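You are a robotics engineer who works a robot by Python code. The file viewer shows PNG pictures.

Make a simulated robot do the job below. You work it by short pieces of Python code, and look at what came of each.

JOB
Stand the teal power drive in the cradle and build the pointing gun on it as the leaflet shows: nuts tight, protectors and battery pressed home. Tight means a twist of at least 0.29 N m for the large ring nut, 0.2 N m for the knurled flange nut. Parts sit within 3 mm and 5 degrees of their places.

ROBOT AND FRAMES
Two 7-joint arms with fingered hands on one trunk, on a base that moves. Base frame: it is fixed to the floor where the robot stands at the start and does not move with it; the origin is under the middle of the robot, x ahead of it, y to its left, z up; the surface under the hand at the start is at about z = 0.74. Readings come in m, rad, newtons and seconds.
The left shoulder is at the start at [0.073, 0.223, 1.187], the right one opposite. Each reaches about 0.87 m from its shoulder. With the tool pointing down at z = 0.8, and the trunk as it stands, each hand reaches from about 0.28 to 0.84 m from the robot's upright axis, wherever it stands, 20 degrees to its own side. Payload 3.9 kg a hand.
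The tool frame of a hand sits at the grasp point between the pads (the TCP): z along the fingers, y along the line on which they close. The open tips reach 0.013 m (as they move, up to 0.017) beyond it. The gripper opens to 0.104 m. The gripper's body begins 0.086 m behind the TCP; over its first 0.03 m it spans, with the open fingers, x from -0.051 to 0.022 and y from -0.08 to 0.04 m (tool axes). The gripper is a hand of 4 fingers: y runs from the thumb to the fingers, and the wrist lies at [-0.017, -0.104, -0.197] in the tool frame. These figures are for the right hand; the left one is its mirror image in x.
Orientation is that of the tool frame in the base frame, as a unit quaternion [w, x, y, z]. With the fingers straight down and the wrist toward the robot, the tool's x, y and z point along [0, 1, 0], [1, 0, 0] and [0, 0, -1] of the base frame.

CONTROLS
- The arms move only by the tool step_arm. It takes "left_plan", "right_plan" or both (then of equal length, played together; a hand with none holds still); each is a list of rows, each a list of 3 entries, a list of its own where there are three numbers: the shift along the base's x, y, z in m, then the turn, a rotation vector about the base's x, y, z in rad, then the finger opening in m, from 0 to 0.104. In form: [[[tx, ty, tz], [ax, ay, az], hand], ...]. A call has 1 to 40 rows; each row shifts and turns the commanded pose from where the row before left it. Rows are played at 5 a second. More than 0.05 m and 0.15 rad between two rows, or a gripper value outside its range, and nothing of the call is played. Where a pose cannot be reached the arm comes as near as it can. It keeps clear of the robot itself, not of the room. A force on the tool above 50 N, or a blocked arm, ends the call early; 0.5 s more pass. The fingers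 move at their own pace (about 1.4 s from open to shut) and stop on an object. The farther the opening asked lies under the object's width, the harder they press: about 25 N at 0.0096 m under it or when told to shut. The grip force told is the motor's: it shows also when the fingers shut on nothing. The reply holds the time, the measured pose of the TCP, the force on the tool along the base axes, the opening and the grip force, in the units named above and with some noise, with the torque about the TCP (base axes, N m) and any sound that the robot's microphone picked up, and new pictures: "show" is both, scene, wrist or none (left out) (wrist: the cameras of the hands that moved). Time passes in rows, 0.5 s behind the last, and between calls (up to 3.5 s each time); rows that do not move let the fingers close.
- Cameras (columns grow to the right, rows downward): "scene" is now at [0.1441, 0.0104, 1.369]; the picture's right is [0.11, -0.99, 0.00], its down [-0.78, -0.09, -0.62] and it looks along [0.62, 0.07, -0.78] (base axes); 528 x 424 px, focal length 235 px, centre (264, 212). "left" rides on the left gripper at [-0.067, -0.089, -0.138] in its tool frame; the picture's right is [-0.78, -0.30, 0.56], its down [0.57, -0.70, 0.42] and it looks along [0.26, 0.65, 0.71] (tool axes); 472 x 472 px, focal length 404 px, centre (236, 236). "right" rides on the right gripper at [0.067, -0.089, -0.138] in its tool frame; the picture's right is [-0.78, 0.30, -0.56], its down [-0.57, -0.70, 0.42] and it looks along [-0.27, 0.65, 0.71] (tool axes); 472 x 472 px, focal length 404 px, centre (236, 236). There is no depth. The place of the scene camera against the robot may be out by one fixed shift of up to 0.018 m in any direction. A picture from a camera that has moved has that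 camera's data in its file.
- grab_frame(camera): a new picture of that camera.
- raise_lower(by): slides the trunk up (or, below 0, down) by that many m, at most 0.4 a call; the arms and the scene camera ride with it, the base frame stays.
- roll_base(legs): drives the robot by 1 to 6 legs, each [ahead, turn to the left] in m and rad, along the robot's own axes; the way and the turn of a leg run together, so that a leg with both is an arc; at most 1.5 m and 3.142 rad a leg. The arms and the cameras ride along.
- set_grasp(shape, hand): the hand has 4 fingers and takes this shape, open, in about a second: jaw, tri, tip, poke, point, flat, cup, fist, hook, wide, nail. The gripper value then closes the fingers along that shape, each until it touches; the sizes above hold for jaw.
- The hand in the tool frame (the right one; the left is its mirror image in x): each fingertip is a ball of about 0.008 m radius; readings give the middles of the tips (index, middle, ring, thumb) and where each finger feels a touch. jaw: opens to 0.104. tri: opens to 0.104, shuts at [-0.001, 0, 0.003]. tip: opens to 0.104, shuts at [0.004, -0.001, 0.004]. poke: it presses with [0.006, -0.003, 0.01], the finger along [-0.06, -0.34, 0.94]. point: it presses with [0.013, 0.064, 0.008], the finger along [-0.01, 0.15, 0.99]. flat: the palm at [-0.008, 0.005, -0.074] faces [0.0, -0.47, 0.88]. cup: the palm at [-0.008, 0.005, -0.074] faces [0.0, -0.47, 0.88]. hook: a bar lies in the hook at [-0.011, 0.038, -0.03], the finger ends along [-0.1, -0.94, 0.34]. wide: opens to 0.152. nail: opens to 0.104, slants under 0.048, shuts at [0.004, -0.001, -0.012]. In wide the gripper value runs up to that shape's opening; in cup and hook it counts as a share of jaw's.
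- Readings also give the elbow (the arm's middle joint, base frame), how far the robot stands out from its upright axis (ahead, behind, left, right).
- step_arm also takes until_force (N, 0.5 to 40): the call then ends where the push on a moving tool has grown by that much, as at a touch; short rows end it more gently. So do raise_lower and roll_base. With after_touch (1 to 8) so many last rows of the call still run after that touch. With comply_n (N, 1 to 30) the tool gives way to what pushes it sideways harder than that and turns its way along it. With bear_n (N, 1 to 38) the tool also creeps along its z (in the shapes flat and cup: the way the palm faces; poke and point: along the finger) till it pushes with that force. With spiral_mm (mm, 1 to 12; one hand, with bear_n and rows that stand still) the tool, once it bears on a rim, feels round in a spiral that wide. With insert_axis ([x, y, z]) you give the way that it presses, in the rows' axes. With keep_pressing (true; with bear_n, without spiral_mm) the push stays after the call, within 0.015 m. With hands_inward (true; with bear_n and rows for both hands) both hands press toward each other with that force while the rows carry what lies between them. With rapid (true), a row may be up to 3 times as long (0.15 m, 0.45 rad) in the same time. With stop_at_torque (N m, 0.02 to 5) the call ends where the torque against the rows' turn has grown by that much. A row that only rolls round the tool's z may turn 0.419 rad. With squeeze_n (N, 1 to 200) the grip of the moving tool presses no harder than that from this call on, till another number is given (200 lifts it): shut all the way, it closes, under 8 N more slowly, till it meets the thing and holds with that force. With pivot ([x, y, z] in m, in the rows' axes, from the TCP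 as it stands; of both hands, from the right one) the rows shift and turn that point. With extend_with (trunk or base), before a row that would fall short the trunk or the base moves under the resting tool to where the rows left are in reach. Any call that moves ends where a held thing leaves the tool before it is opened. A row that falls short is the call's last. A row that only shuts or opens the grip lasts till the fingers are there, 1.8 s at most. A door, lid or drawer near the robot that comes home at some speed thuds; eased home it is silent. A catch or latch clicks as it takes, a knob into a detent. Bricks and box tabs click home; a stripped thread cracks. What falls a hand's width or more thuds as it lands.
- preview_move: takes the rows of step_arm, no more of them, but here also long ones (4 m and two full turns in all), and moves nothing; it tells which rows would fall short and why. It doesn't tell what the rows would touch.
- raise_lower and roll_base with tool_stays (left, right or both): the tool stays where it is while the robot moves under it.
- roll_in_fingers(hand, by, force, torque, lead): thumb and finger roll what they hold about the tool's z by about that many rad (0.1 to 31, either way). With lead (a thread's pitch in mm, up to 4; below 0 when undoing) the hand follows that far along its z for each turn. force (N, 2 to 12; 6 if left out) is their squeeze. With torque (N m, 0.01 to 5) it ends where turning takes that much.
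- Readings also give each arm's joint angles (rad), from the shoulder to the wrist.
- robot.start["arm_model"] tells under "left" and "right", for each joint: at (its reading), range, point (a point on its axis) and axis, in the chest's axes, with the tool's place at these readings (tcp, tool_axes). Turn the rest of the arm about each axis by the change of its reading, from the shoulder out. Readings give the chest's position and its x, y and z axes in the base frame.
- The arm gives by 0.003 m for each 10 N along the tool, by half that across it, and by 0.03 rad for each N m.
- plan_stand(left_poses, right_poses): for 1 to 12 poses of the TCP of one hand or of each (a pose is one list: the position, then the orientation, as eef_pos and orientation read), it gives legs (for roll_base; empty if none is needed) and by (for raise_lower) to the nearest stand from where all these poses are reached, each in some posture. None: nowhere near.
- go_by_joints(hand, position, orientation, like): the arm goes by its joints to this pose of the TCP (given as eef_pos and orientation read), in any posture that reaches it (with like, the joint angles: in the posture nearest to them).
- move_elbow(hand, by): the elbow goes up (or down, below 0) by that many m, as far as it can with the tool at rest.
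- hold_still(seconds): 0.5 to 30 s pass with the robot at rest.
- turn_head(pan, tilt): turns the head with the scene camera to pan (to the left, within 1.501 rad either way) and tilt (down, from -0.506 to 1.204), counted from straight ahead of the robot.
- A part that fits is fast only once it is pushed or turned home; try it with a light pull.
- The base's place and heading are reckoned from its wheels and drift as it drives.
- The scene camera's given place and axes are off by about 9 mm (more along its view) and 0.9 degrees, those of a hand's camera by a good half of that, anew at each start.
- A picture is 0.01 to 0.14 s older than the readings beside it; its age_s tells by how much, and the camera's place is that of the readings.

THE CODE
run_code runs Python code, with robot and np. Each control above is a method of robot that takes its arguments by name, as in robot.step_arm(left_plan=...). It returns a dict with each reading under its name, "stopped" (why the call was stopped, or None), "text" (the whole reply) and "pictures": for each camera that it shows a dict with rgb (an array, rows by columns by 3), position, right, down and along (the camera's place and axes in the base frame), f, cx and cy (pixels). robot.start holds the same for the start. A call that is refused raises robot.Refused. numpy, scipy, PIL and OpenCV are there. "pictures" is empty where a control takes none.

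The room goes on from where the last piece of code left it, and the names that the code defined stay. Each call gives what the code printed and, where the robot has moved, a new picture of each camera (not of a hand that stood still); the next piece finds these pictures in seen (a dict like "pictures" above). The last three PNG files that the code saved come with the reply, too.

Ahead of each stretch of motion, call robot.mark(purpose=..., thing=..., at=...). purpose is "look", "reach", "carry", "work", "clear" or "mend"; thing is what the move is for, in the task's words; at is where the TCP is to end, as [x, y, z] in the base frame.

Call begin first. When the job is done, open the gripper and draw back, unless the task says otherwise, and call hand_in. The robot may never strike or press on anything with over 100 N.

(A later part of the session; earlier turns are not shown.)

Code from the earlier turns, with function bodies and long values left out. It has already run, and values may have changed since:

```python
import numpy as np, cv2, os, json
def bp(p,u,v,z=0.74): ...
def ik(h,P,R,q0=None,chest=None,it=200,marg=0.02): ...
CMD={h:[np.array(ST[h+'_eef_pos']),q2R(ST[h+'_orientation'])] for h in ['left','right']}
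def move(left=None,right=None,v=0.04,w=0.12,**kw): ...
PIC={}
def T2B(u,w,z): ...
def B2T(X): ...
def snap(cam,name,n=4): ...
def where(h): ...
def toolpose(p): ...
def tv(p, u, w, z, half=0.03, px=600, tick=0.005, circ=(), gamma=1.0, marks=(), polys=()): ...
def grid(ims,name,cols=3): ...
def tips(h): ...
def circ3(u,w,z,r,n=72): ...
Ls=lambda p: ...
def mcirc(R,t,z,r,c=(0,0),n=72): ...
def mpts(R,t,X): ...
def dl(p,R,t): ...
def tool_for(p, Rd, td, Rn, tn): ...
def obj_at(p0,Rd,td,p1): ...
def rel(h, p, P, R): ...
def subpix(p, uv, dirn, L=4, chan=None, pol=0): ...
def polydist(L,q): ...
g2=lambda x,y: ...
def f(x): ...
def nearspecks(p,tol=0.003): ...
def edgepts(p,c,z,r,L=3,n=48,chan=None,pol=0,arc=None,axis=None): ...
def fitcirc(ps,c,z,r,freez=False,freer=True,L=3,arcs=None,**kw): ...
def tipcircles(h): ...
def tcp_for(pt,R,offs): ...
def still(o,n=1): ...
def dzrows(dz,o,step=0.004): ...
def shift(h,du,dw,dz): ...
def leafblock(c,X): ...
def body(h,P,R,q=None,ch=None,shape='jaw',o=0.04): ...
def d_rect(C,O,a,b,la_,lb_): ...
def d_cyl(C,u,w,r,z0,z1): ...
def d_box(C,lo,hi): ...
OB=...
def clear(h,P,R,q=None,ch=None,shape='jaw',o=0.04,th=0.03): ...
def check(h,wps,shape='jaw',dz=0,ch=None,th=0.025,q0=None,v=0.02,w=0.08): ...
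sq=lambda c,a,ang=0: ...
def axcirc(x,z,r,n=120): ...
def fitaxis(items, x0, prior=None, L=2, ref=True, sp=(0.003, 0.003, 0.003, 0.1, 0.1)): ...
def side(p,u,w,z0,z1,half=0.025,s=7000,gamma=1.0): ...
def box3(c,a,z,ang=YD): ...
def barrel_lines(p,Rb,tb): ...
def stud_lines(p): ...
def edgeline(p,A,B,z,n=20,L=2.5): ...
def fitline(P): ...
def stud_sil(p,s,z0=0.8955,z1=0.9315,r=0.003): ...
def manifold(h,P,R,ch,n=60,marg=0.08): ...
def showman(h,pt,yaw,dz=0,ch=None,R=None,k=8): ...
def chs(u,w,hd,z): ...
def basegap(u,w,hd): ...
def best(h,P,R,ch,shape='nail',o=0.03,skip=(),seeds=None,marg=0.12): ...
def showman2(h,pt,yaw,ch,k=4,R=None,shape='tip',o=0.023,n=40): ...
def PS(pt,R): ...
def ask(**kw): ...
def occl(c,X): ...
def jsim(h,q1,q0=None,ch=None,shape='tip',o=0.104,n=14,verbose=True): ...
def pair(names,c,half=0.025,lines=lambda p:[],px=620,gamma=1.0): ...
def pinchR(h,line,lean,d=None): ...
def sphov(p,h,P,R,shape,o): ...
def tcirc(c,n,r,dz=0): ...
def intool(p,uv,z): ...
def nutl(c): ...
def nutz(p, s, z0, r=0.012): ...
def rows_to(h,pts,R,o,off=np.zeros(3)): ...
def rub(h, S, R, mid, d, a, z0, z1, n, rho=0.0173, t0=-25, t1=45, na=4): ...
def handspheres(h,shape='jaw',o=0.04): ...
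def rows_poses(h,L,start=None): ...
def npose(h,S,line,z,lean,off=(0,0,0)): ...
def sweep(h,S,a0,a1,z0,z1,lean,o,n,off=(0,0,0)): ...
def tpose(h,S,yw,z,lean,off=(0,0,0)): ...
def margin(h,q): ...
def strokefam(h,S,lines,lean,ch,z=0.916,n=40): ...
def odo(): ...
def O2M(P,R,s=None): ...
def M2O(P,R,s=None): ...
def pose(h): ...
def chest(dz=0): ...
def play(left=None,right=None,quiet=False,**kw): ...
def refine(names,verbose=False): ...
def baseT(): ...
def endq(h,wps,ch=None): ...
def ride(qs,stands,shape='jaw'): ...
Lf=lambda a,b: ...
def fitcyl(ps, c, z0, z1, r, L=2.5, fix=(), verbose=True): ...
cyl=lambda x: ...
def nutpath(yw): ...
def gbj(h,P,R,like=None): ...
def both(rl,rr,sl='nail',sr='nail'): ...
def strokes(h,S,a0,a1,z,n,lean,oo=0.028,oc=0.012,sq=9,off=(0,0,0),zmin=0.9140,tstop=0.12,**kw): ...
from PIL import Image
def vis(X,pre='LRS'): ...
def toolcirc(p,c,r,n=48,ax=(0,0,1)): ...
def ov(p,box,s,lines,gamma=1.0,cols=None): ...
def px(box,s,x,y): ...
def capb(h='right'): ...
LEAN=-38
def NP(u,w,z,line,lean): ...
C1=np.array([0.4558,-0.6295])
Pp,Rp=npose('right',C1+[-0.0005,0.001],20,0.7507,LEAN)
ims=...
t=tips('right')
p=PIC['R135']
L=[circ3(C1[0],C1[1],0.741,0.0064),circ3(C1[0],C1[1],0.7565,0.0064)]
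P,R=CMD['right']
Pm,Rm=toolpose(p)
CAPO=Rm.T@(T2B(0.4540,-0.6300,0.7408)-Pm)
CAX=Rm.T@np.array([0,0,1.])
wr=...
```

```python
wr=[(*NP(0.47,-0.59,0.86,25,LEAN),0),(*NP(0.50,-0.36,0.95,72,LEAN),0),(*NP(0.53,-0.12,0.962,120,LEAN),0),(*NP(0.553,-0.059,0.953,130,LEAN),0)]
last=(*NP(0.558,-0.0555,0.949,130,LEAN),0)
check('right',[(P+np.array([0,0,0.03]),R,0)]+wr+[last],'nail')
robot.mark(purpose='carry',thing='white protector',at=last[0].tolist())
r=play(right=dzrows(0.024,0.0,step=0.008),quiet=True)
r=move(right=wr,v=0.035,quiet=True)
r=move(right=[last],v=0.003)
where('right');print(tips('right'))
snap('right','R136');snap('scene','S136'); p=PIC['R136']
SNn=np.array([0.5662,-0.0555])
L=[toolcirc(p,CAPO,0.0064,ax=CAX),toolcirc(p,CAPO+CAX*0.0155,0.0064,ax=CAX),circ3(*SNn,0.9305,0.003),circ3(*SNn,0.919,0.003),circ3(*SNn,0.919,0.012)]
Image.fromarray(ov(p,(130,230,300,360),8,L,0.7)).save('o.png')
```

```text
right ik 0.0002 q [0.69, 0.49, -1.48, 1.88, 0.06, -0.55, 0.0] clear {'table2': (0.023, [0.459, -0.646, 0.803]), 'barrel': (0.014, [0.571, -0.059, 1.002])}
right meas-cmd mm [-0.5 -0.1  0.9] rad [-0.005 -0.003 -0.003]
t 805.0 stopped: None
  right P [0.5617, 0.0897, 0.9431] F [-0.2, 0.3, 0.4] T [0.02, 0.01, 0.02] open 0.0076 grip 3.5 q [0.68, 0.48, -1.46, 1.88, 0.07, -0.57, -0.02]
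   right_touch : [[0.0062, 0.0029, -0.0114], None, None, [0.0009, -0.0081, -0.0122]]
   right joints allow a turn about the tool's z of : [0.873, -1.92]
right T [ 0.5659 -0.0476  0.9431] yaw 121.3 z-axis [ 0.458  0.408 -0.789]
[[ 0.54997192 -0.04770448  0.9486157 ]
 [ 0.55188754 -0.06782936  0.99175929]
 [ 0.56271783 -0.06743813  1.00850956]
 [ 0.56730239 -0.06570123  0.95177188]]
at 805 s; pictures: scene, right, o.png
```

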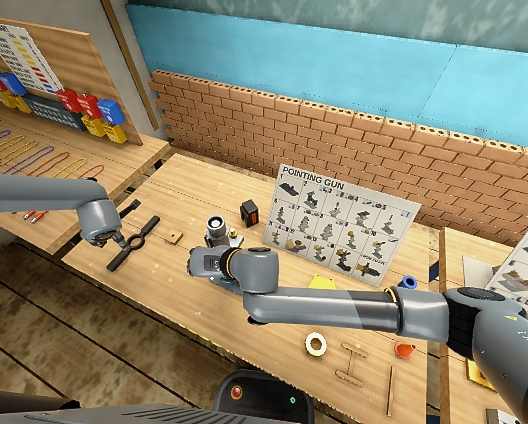

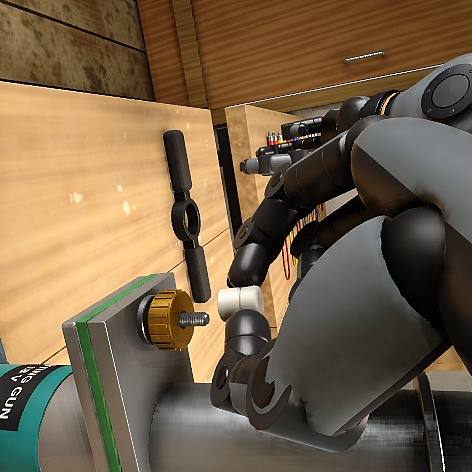

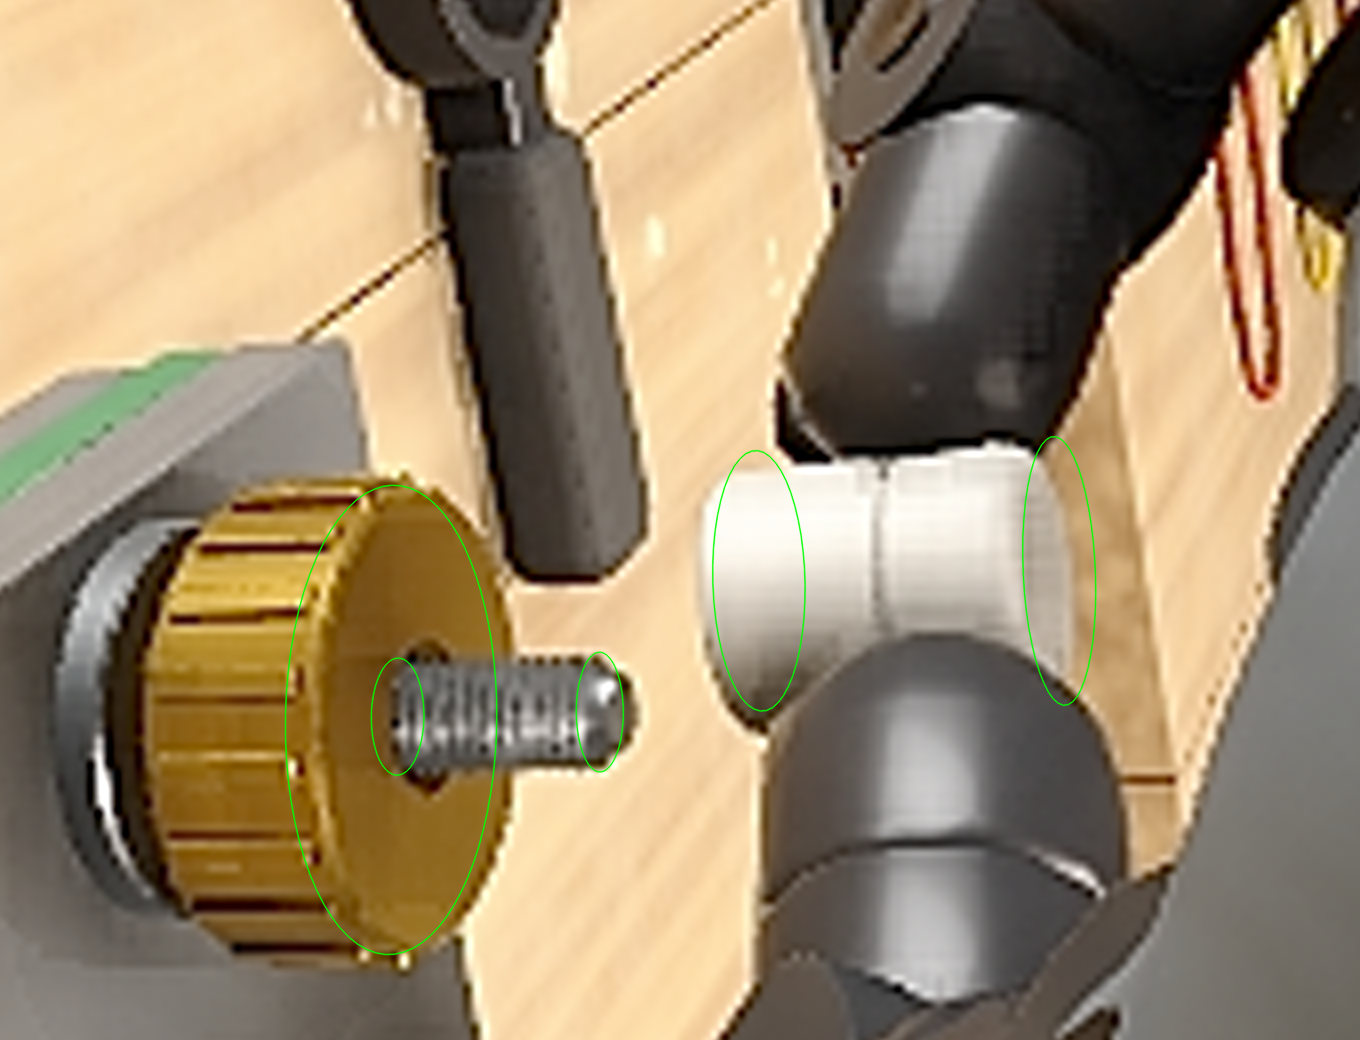

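```python
def flange_lines(ax,yaw=0.9,dz=0):
    c,s=np.cos(np.radians(yaw)),np.sin(np.radians(yaw))
    def T(a,b,z): return T2B(ax[0]+c*a-s*b,ax[1]+s*a+c*b,z+dz)
    L=[]
    z=0.9047
    L.append(np.array([T(a,b,z) for a,b in [(-.068,-.02875),(.068,-.02875),(.068,.02875),(-.068,.02875),(-.068,-.02875)]]))
    L+= [circ3(ax[0],ax[1],z+dz,0.022),circ3(ax[0],ax[1],1.011+dz,0.029),circ3(ax[0],ax[1],0.97+dz,0.022)]
    return L
AX=np.array([0.6212,-0.0554])
Image.fromarray(ov(p,(0,240,472,472),4,flange_lines(AX),0.8)).save('o.png')
print(B2T(np.array(p['position'])))
```

```text
[ 0.50301333 -0.19744193  0.99825044]
at 805 s; pictures: o.png
```

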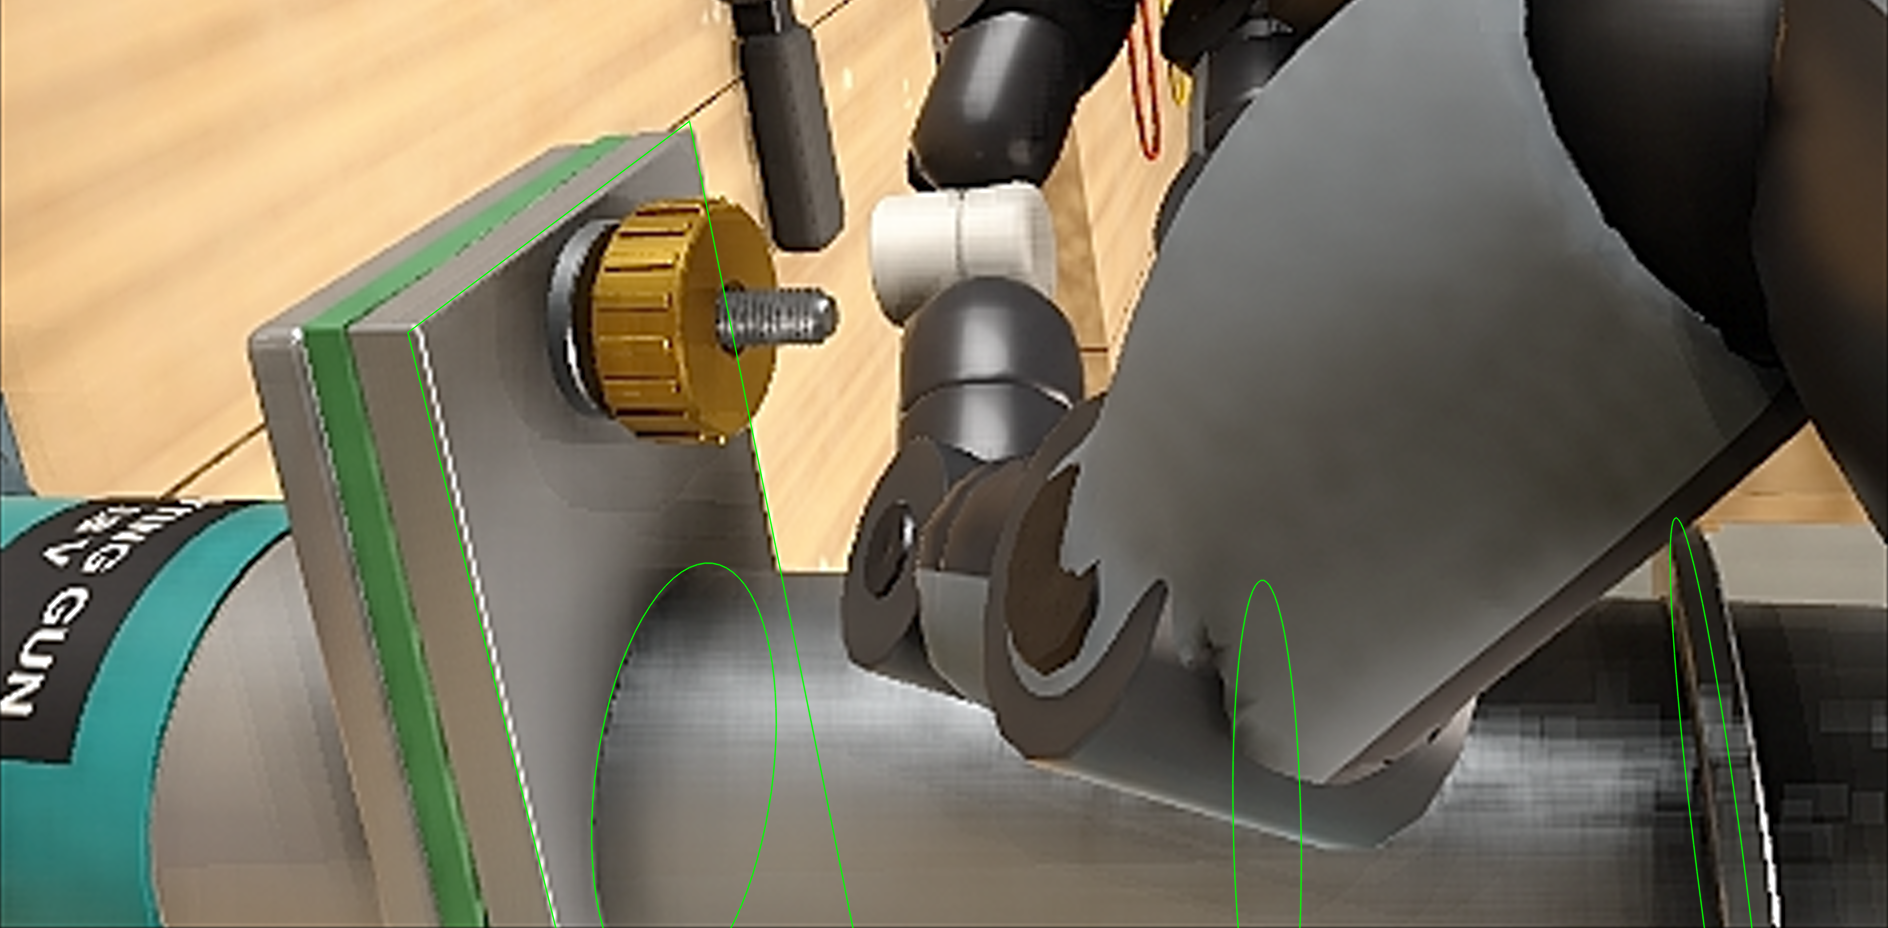

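```python
Pm,Rm=toolpose(p); box=(130,230,300,360)
pm=Pm+Rm@np.array([0.0036,-0.0026,-0.0118]); print('pinch mid',B2T(pm), 'old CAPO',B2T(Pm+Rm@CAPO))
t=tips('right'); print((t[0]+t[3])/2)
def raypt(p,uv,X):
    o=np.array(p['position']); 
    a=bp(p,uv[0],uv[1],0.74); d=a-o; d/=np.linalg.norm(d)
    return o+d*((X-o)@d)
cb=raypt(p,px(box,8,742,594),pm-np.array([0,0,0.009])); ct=raypt(p,px(box,8,1040,575),pm+np.array([0,0,0.0065]))
print(B2T(cb),B2T(ct))
st=raypt(p,px(box,8,612,712),T2B(0.566,-0.056,0.9312)); print('stud tip',B2T(st))
print('nut hole',B2T(raypt(p,px(box,8,425,718),T2B(0.566,-0.056,0.92))))
```

```text
pinch mid [ 0.55997019 -0.0555836   0.9493117 ] old CAPO [ 0.55934625 -0.05549997  0.94044954]
[ 0.55863716 -0.05670286  0.95019379]
[ 0.55992603 -0.05589411  0.93952055] [ 0.55956269 -0.05568714  0.95494074]
stud tip [ 0.5660551  -0.05593791  0.93138335]
nut hole [ 0.5662468  -0.05573356  0.92068799]
at 805 s; pictures: none, as the robot has not moved
```

```python
CAPO=Rm.T@(T2B(0.5598,-0.0562,0.9396)-Pm)
P,R=CMD['right']
def D(du,dw,dz): return T2B(du,dw,dz)-T2B(0,0,0)
r=play(right=rows_poses('right',[(P+D(0.003,0.0001,-0.0005),R,0),(P+D(0.0055,0.0002,-0.002),R,0),(P+D(0.0063,0.0003,-0.004),R,0),(P+D(0.0063,0.0003,-0.0052),R,0)]))
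snap('right','R137'); p=PIC['R137']; Pm,Rm=toolpose(p); cb=B2T(Pm+Rm@CAPO); print(cb)
L=[toolcirc(p,CAPO,0.0064,ax=CAX),circ3(cb[0],cb[1],0.9305,0.003),circ3(cb[0],cb[1],0.9205,0.003),circ3(cb[0],cb[1],0.9205,0.012)]
Image.fromarray(ov(p,(130,230,300,360),8,L,0.7)).save('o.png')
```

```text
right meas-cmd mm [ 1.3 -0.2 -0.4] rad [-0.001 -0.008 -0.003]
t 806.1 stopped: None
  right P [0.5695, 0.0914, 0.9366] F [-0.2, -0.4, 0.0] T [0.0, 0.01, 0.01] open 0.0076 grip 4.2 q [0.68, 0.48, -1.46, 1.86, 0.07, -0.55, -0.03]
   right_touch : [[0.006, 0.0027, -0.0105], None, None, [0.0008, -0.0081, -0.0118]]
   right joints allow a turn about the tool's z of : [0.873, -1.047]
[ 0.56655052 -0.05648363  0.93322615]
at 806 s; pictures: scene, right, o.png
```

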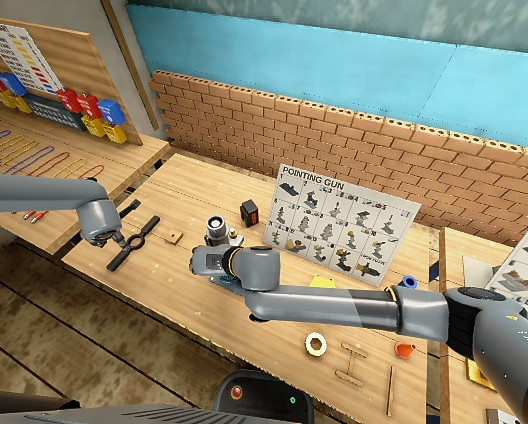

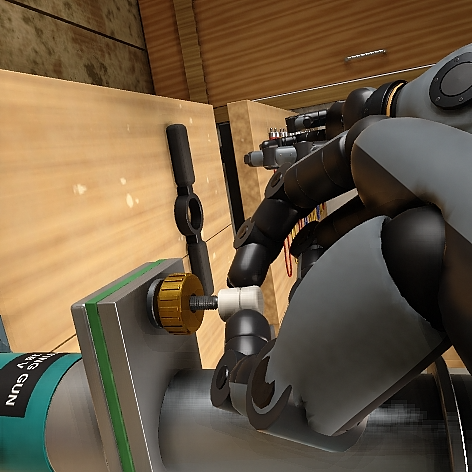

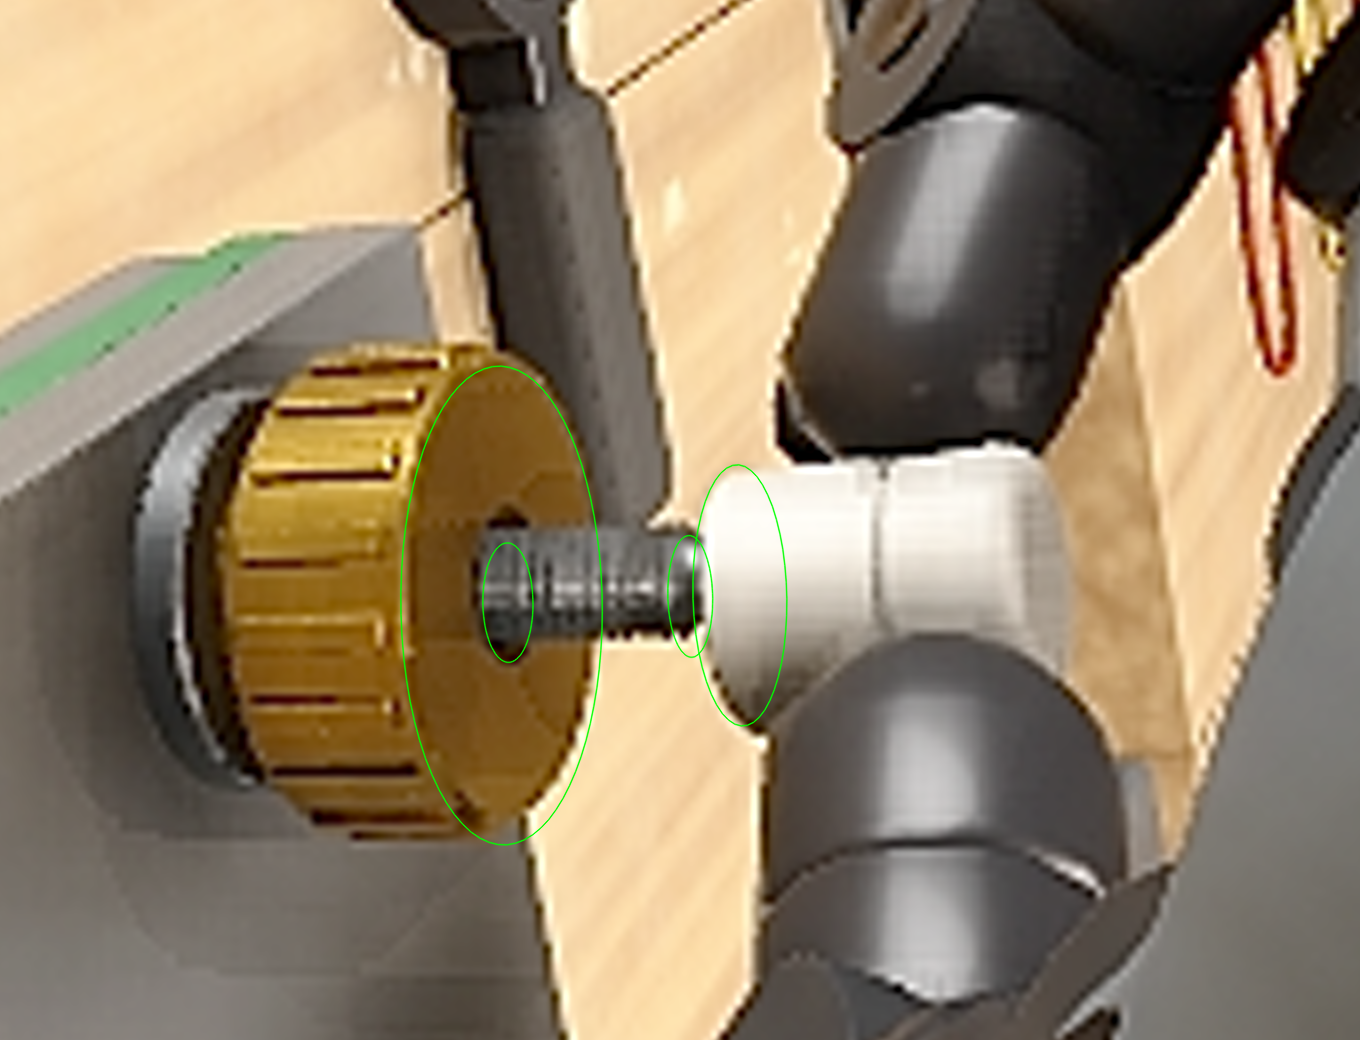

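```python
P,R=CMD['right']
robot.mark(purpose='work',thing='white protector',at=(P-np.array([0,0,0.012])).tolist())
r=play(right=rows_poses('right',[(P+D(-0.0007,0.0005,-z),R,0) for z in [0.0005,0.002,0.004,0.006,0.008,0.010,0.012,0.0135]]),until_force=2.2)
snap('right','R138'); p=PIC['R138']; Pm,Rm=toolpose(p); cb=B2T(Pm+Rm@CAPO); print(cb)
L=[toolcirc(p,CAPO,0.0064,ax=CAX)]
Image.fromarray(ov(p,(130,230,300,360),8,L,0.7)).save('o.png')
```

```text
right meas-cmd mm [ 0.3 -0.6  2. ] rad [-0.003 -0.007 -0.003]
t 808.4 stopped: stopped in row 8 (right hand): the force on the tool changed by as much as was asked; the commanded pose now lies on the row's line, as far along as the tool got
  right P [0.5677, 0.0913, 0.9255] F [0.5, -1.3, 0.6] T [-0.02, 0.01, -0.01] open 0.0072 grip 3.7 q [0.66, 0.47, -1.46, 1.82, 0.05, -0.53, -0.03]
   right_touch : [[0.0062, 0.003, -0.0105], None, None, [0.0006, -0.0087, -0.0116]]
   right joints allow a turn about the tool's z of : [0.873, -1.047]
   heard : snap
   stopped in row 8 (right hand) : the force on the tool changed by as much as was asked; the commanded pose now lies on the row's line, as far along as the tool got
[ 0.56516853 -0.05614461  0.92242933]
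at 808 s; pictures: scene, right, o.png
```

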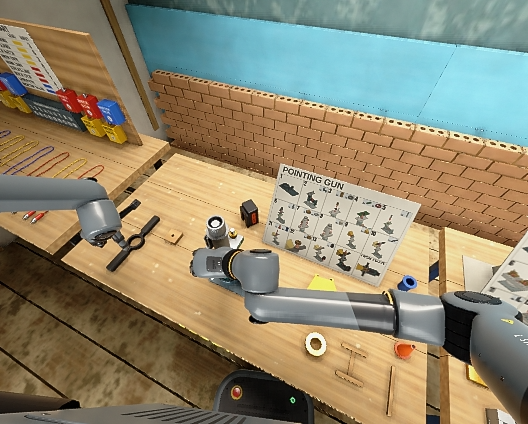

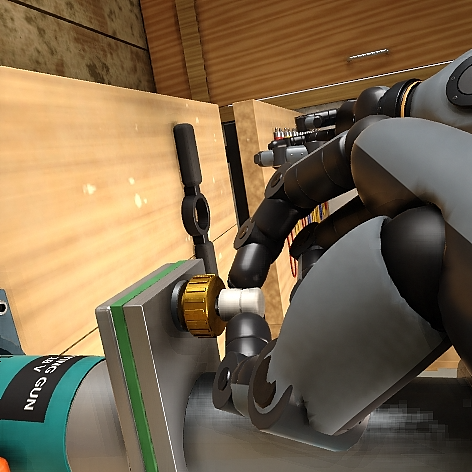

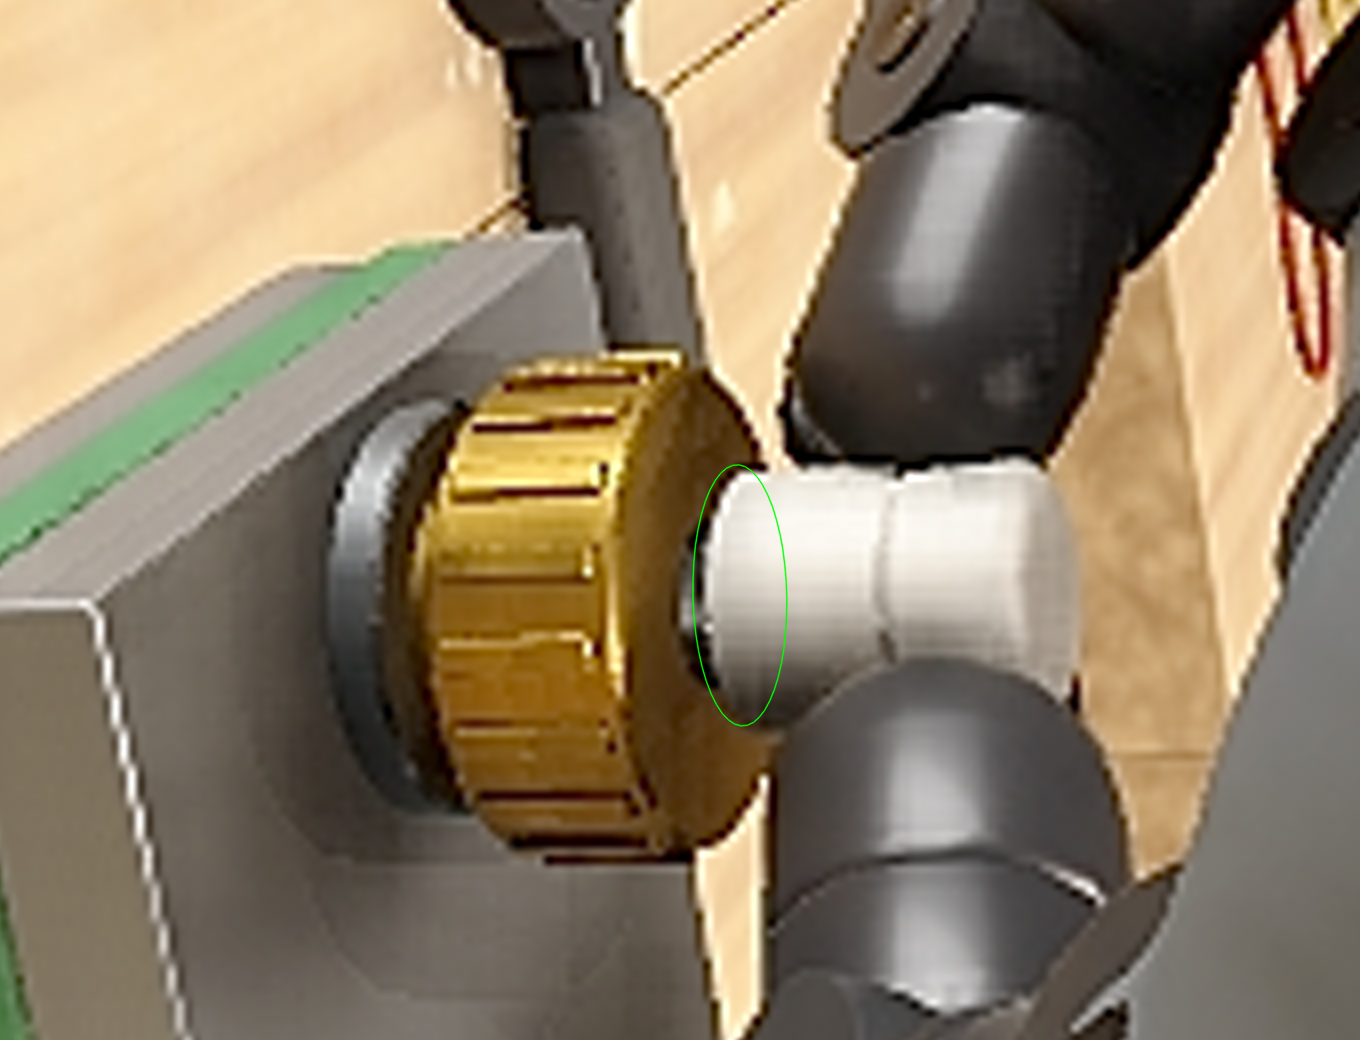

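```python
r=play(right=dzrows(-0.005,0.0,step=0.001),until_force=4,squeeze_n=8)
print(capb()); snap('right','R139')
r=play(right=dzrows(0.009,0.0,step=0.0015),until_force=r['right_contact_force'][2]+2.5)
print(capb()); snap('right','R140')
Image.fromarray(np.hstack([ov(PIC[k],(160,250,290,350),7,[toolcirc(PIC[k],CAPO,0.0064,ax=CAX)],0.7) for k in ('R139','R140')])).save('o.png')
```

```text
right meas-cmd mm [ 0.1 -0.9  3.9] rad [0. 0. 0.]
t 810.0 stopped: stopped in row 5 (right hand): the force on the tool changed by as much as was asked; the commanded pose now lies on the row's line, as far along as the tool got
  right P [0.5678, 0.0904, 0.9244] F [0.6, -1.0, 1.4] T [0.03, 0.03, 0.0] open 0.0065 grip 7.8 q [0.66, 0.47, -1.46, 1.82, 0.05, -0.52, -0.03]
   right_touch : [[0.0065, 0.0028, -0.0086], None, None, [0.0008, -0.0093, -0.013]]
   right joints allow a turn about the tool's z of : [0.873, -1.047]
   stopped in row 5 (right hand) : the force on the tool changed by as much as was asked; the commanded pose now lies on the row's line, as far along as the tool got
[ 0.56514951 -0.0572647   0.92145311]
right meas-cmd mm [ 0.5  1.3 -5.7] rad [ 0.002 -0.001  0.   ]
t 811.4 stopped: stopped in row 4 (right hand): the force on the tool changed by as much as was asked; the commanded pose now lies on the row's line, as far along as the tool got
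  right P [0.5683, 0.0917, 0.9277] F [0.2, -0.8, 0.4] T [-0.02, 0.02, -0.01] open 0.0061 grip 7.3 q [0.66, 0.47, -1.46, 1.83, 0.06, -0.53, -0.03]
   right_touch : [[0.006, 0.0027, -0.0114], None, None, [0.0019, -0.0088, -0.0119]]
   right joints allow a turn about the tool's z of : [0.873, -1.047]
   heard : pop
   stopped in row 4 (right hand) : the force on the tool changed by as much as was asked; the commanded pose now lies on the row's line, as far along as the tool got
[ 0.56595178 -0.05611657  0.92472314]
at 811 s; pictures: scene, o.png
```

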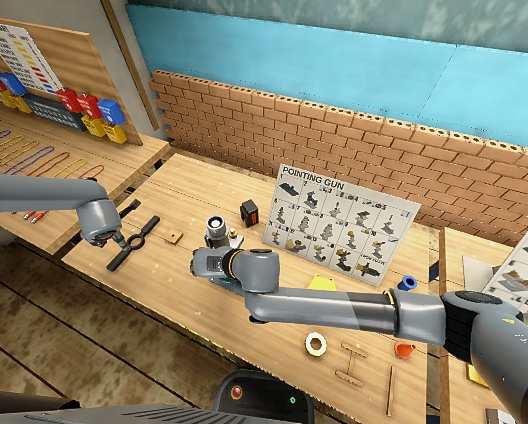

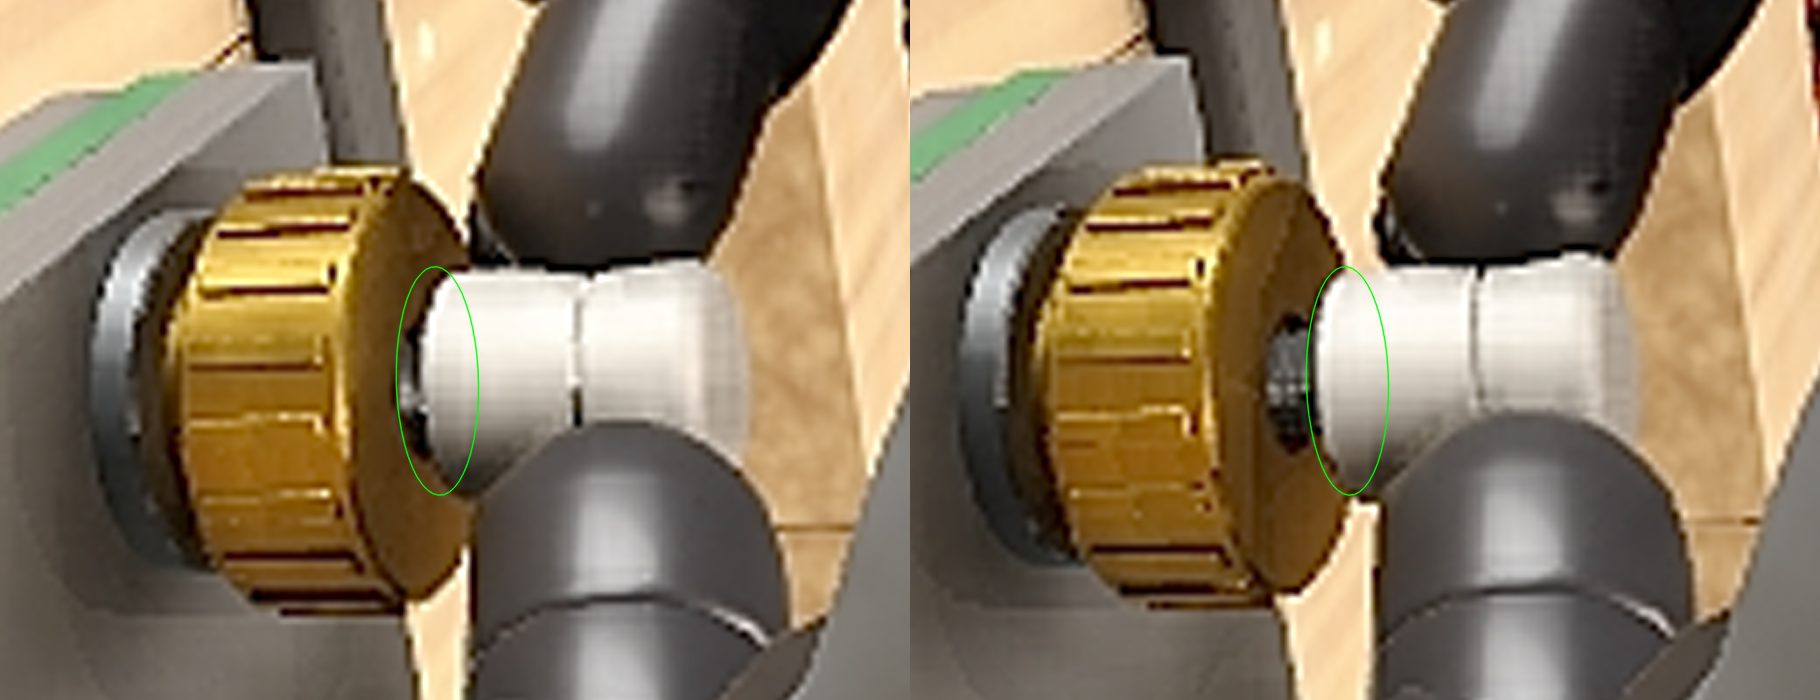

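```python
P,R=CMD['right']
robot.mark(purpose='mend',thing='white protector',at=(P+np.array([0,0,-0.003])).tolist())
r=play(right=dzrows(0.0085,0.0,step=0.003),squeeze_n=6)
snap('right','R141'); p=PIC['R141']; Pm,Rm=toolpose(p); cb=B2T(Pm+Rm@CAPO); print(cb)
L=[toolcirc(p,CAPO,0.0064,ax=CAX),circ3(cb[0],cb[1],0.9305,0.003),circ3(cb[0],cb[1],0.9205,0.003),circ3(cb[0],cb[1],0.9205,0.012)]
Image.fromarray(ov(p,(130,230,300,360),8,L,0.7)).save('o.png')
```

```text
right meas-cmd mm [-1.1  0.3 -0.9] rad [-0.003  0.003 -0.   ]
t 812.4 stopped: None
  right P [0.5672, 0.092, 0.9353] F [0.8, 0.5, -0.2] T [-0.02, -0.01, 0.02] open 0.0059 grip 6.5 q [0.67, 0.48, -1.46, 1.85, 0.07, -0.55, -0.03]
   right_touch : [[0.0059, 0.0029, -0.0112], None, None, [0.0018, -0.0077, -0.0122]]
   right joints allow a turn about the tool's z of : [0.873, -1.92]
[ 0.56449151 -0.05557855  0.93199015]
at 812 s; pictures: scene, right, o.png
```

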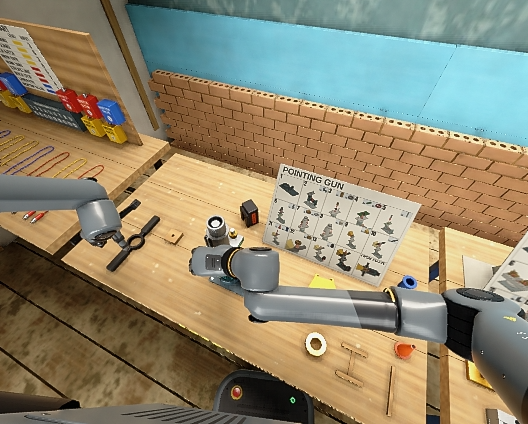

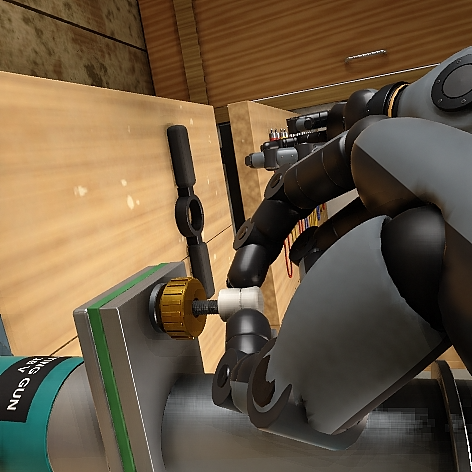

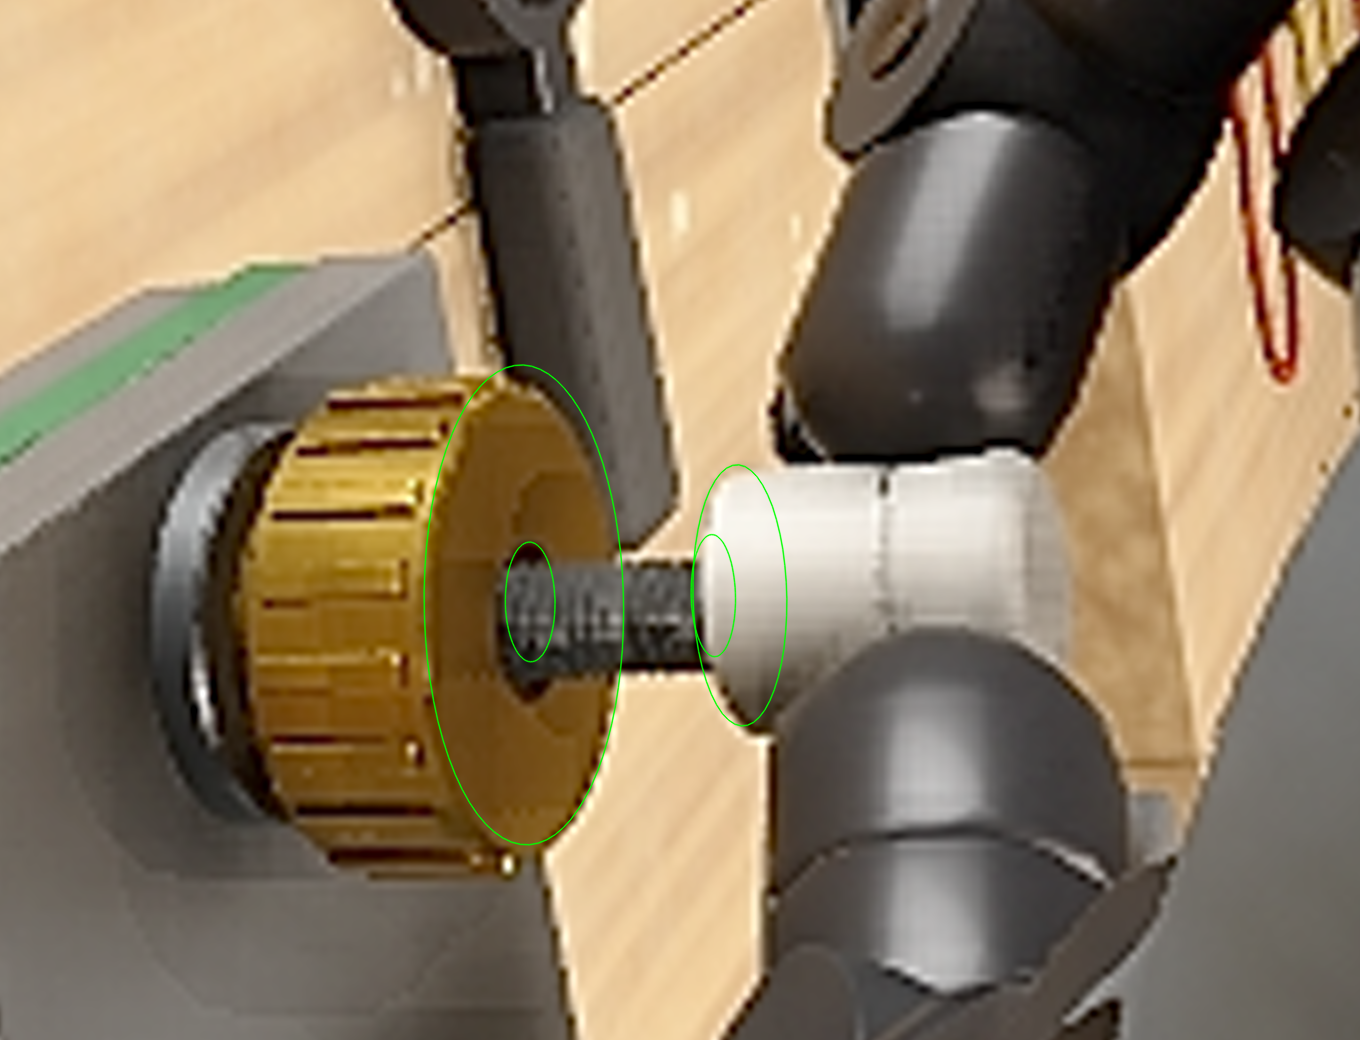

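```python
P,R=CMD['right']
robot.mark(purpose='work',thing='white protector',at=(P-np.array([0,0,0.012])).tolist())
r=play(right=rows_poses('right',[(P+D(0.0002,0.0003,-z),R,0) for z in [0.001,0.003,0.005,0.007,0.009,0.011,0.0125,0.014,0.015,0.016,0.017,0.018]]),until_force=6)
print(capb()); snap('right','R142')
Image.fromarray(np.hstack([ov(PIC[k],(160,250,290,350),7,[toolcirc(PIC[k],CAPO,0.0064,ax=CAX)],0.7) for k in ('R139','R142')])).save('o.png')
```

```text
right meas-cmd mm [-1.7 -0.   6.1] rad [-0.003  0.003 -0.   ]
t 814.8 stopped: stopped in row 9 (right hand): the force on the tool changed by as much as was asked; the commanded pose now lies on the row's line, as far along as the tool got
  right P [0.5667, 0.092, 0.9243] F [0.7, -0.9, 2.5] T [-0.02, 0.04, 0.02] open 0.0065 grip 6.6 q [0.65, 0.47, -1.46, 1.82, 0.05, -0.52, -0.03]
   right_touch : [[0.0063, 0.0028, -0.0093], None, None, [0.0018, -0.0075, -0.0113]]
   right joints allow a turn about the tool's z of : [0.873, -1.047]
   heard : snap
   stopped in row 9 (right hand) : the force on the tool changed by as much as was asked; the commanded pose now lies on the row's line, as far along as the tool got
[ 0.56445317 -0.05544755  0.92137436]
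at 815 s; pictures: scene, right, o.png
```

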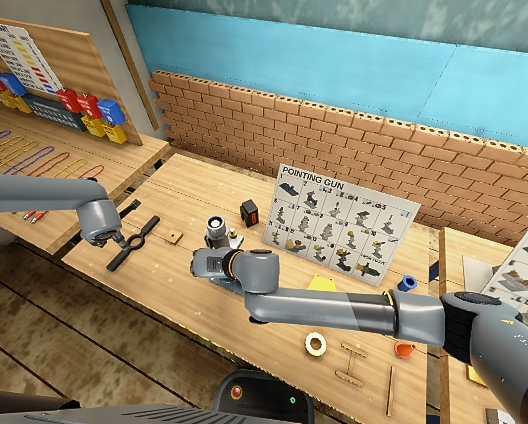

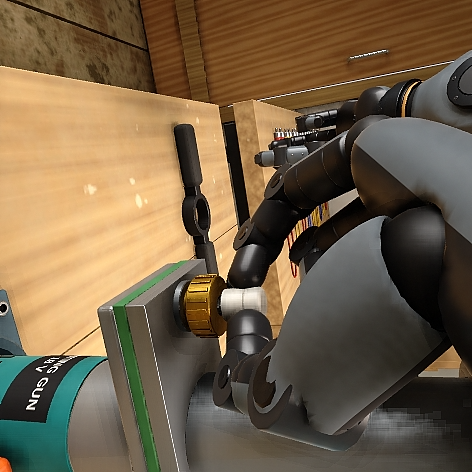

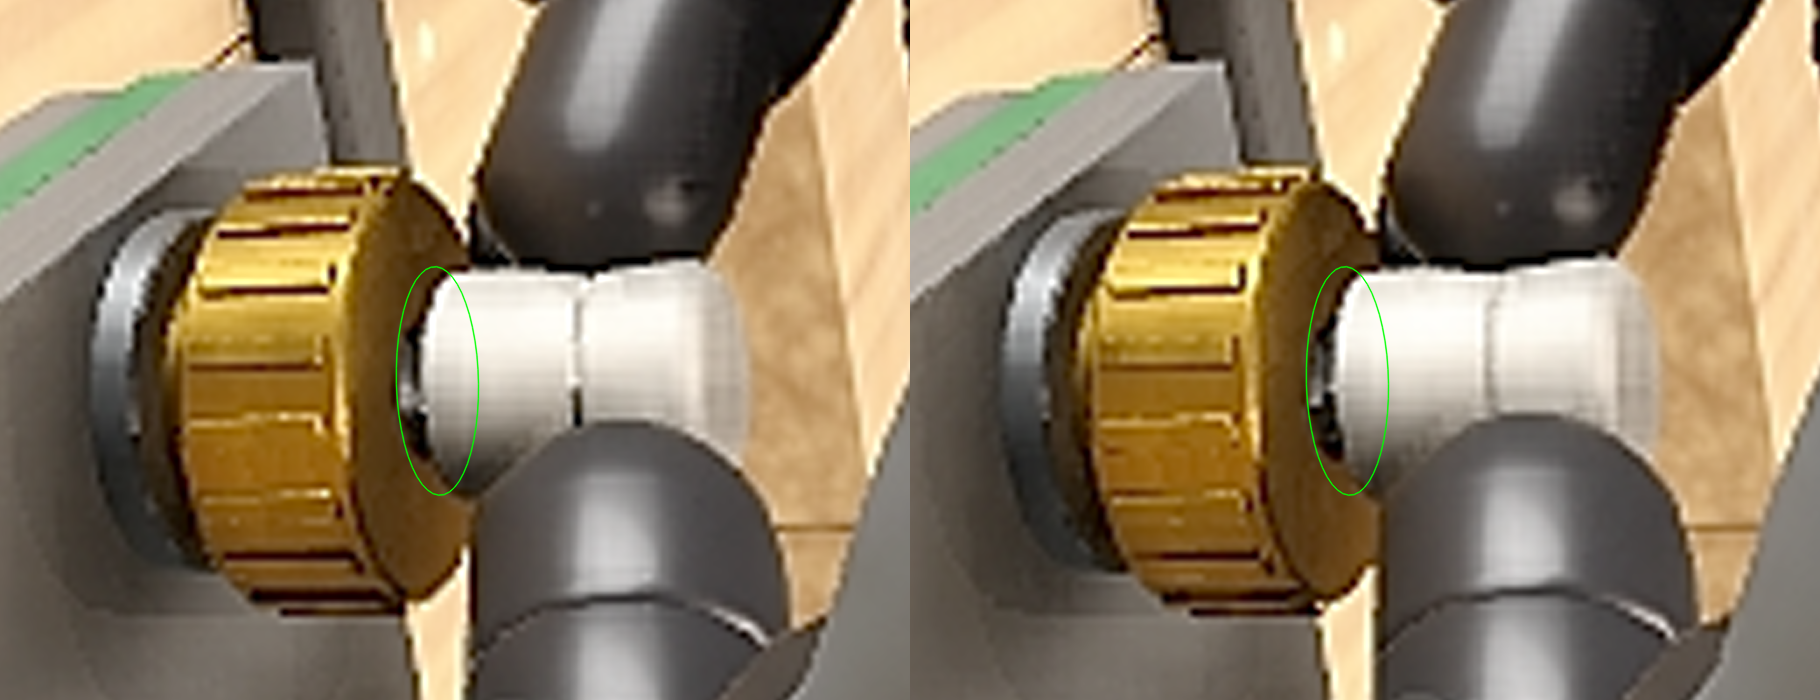

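```python
r=play(right=dzrows(0.0045,0.0,step=0.0005)+still(0.0,3),until_force=3.4)
print(capb()); snap('right','R143')
Image.fromarray(np.hstack([ov(PIC[k],(160,250,290,350),7,[toolcirc(PIC[k],CAPO,0.0064,ax=CAX)],0.7) for k in ('R142','R143')])).save('o.png')
```

```text
right meas-cmd mm [ 1.1 -0.2 -2.4] rad [ 0.003 -0.002  0.001]
t 817.1 stopped: stopped in row 9 (right hand): the force on the tool changed by as much as was asked; the commanded pose now lies on the row's line, as far along as the tool got
  right P [0.5678, 0.0918, 0.9264] F [-0.3, -1.2, -1.4] T [0.03, 0.03, 0.02] open 0.0056 grip 6.0 q [0.66, 0.47, -1.46, 1.83, 0.05, -0.53, -0.03]
   right_touch : [[0.0058, 0.0029, -0.0106], None, None, [0.0024, -0.0082, -0.0119]]
   right joints allow a turn about the tool's z of : [0.873, -1.047]
   stopped in row 9 (right hand) : the force on the tool changed by as much as was asked; the commanded pose now lies on the row's line, as far along as the tool got
[ 0.5654878  -0.05590334  0.92343816]
at 817 s; pictures: scene, o.png
```

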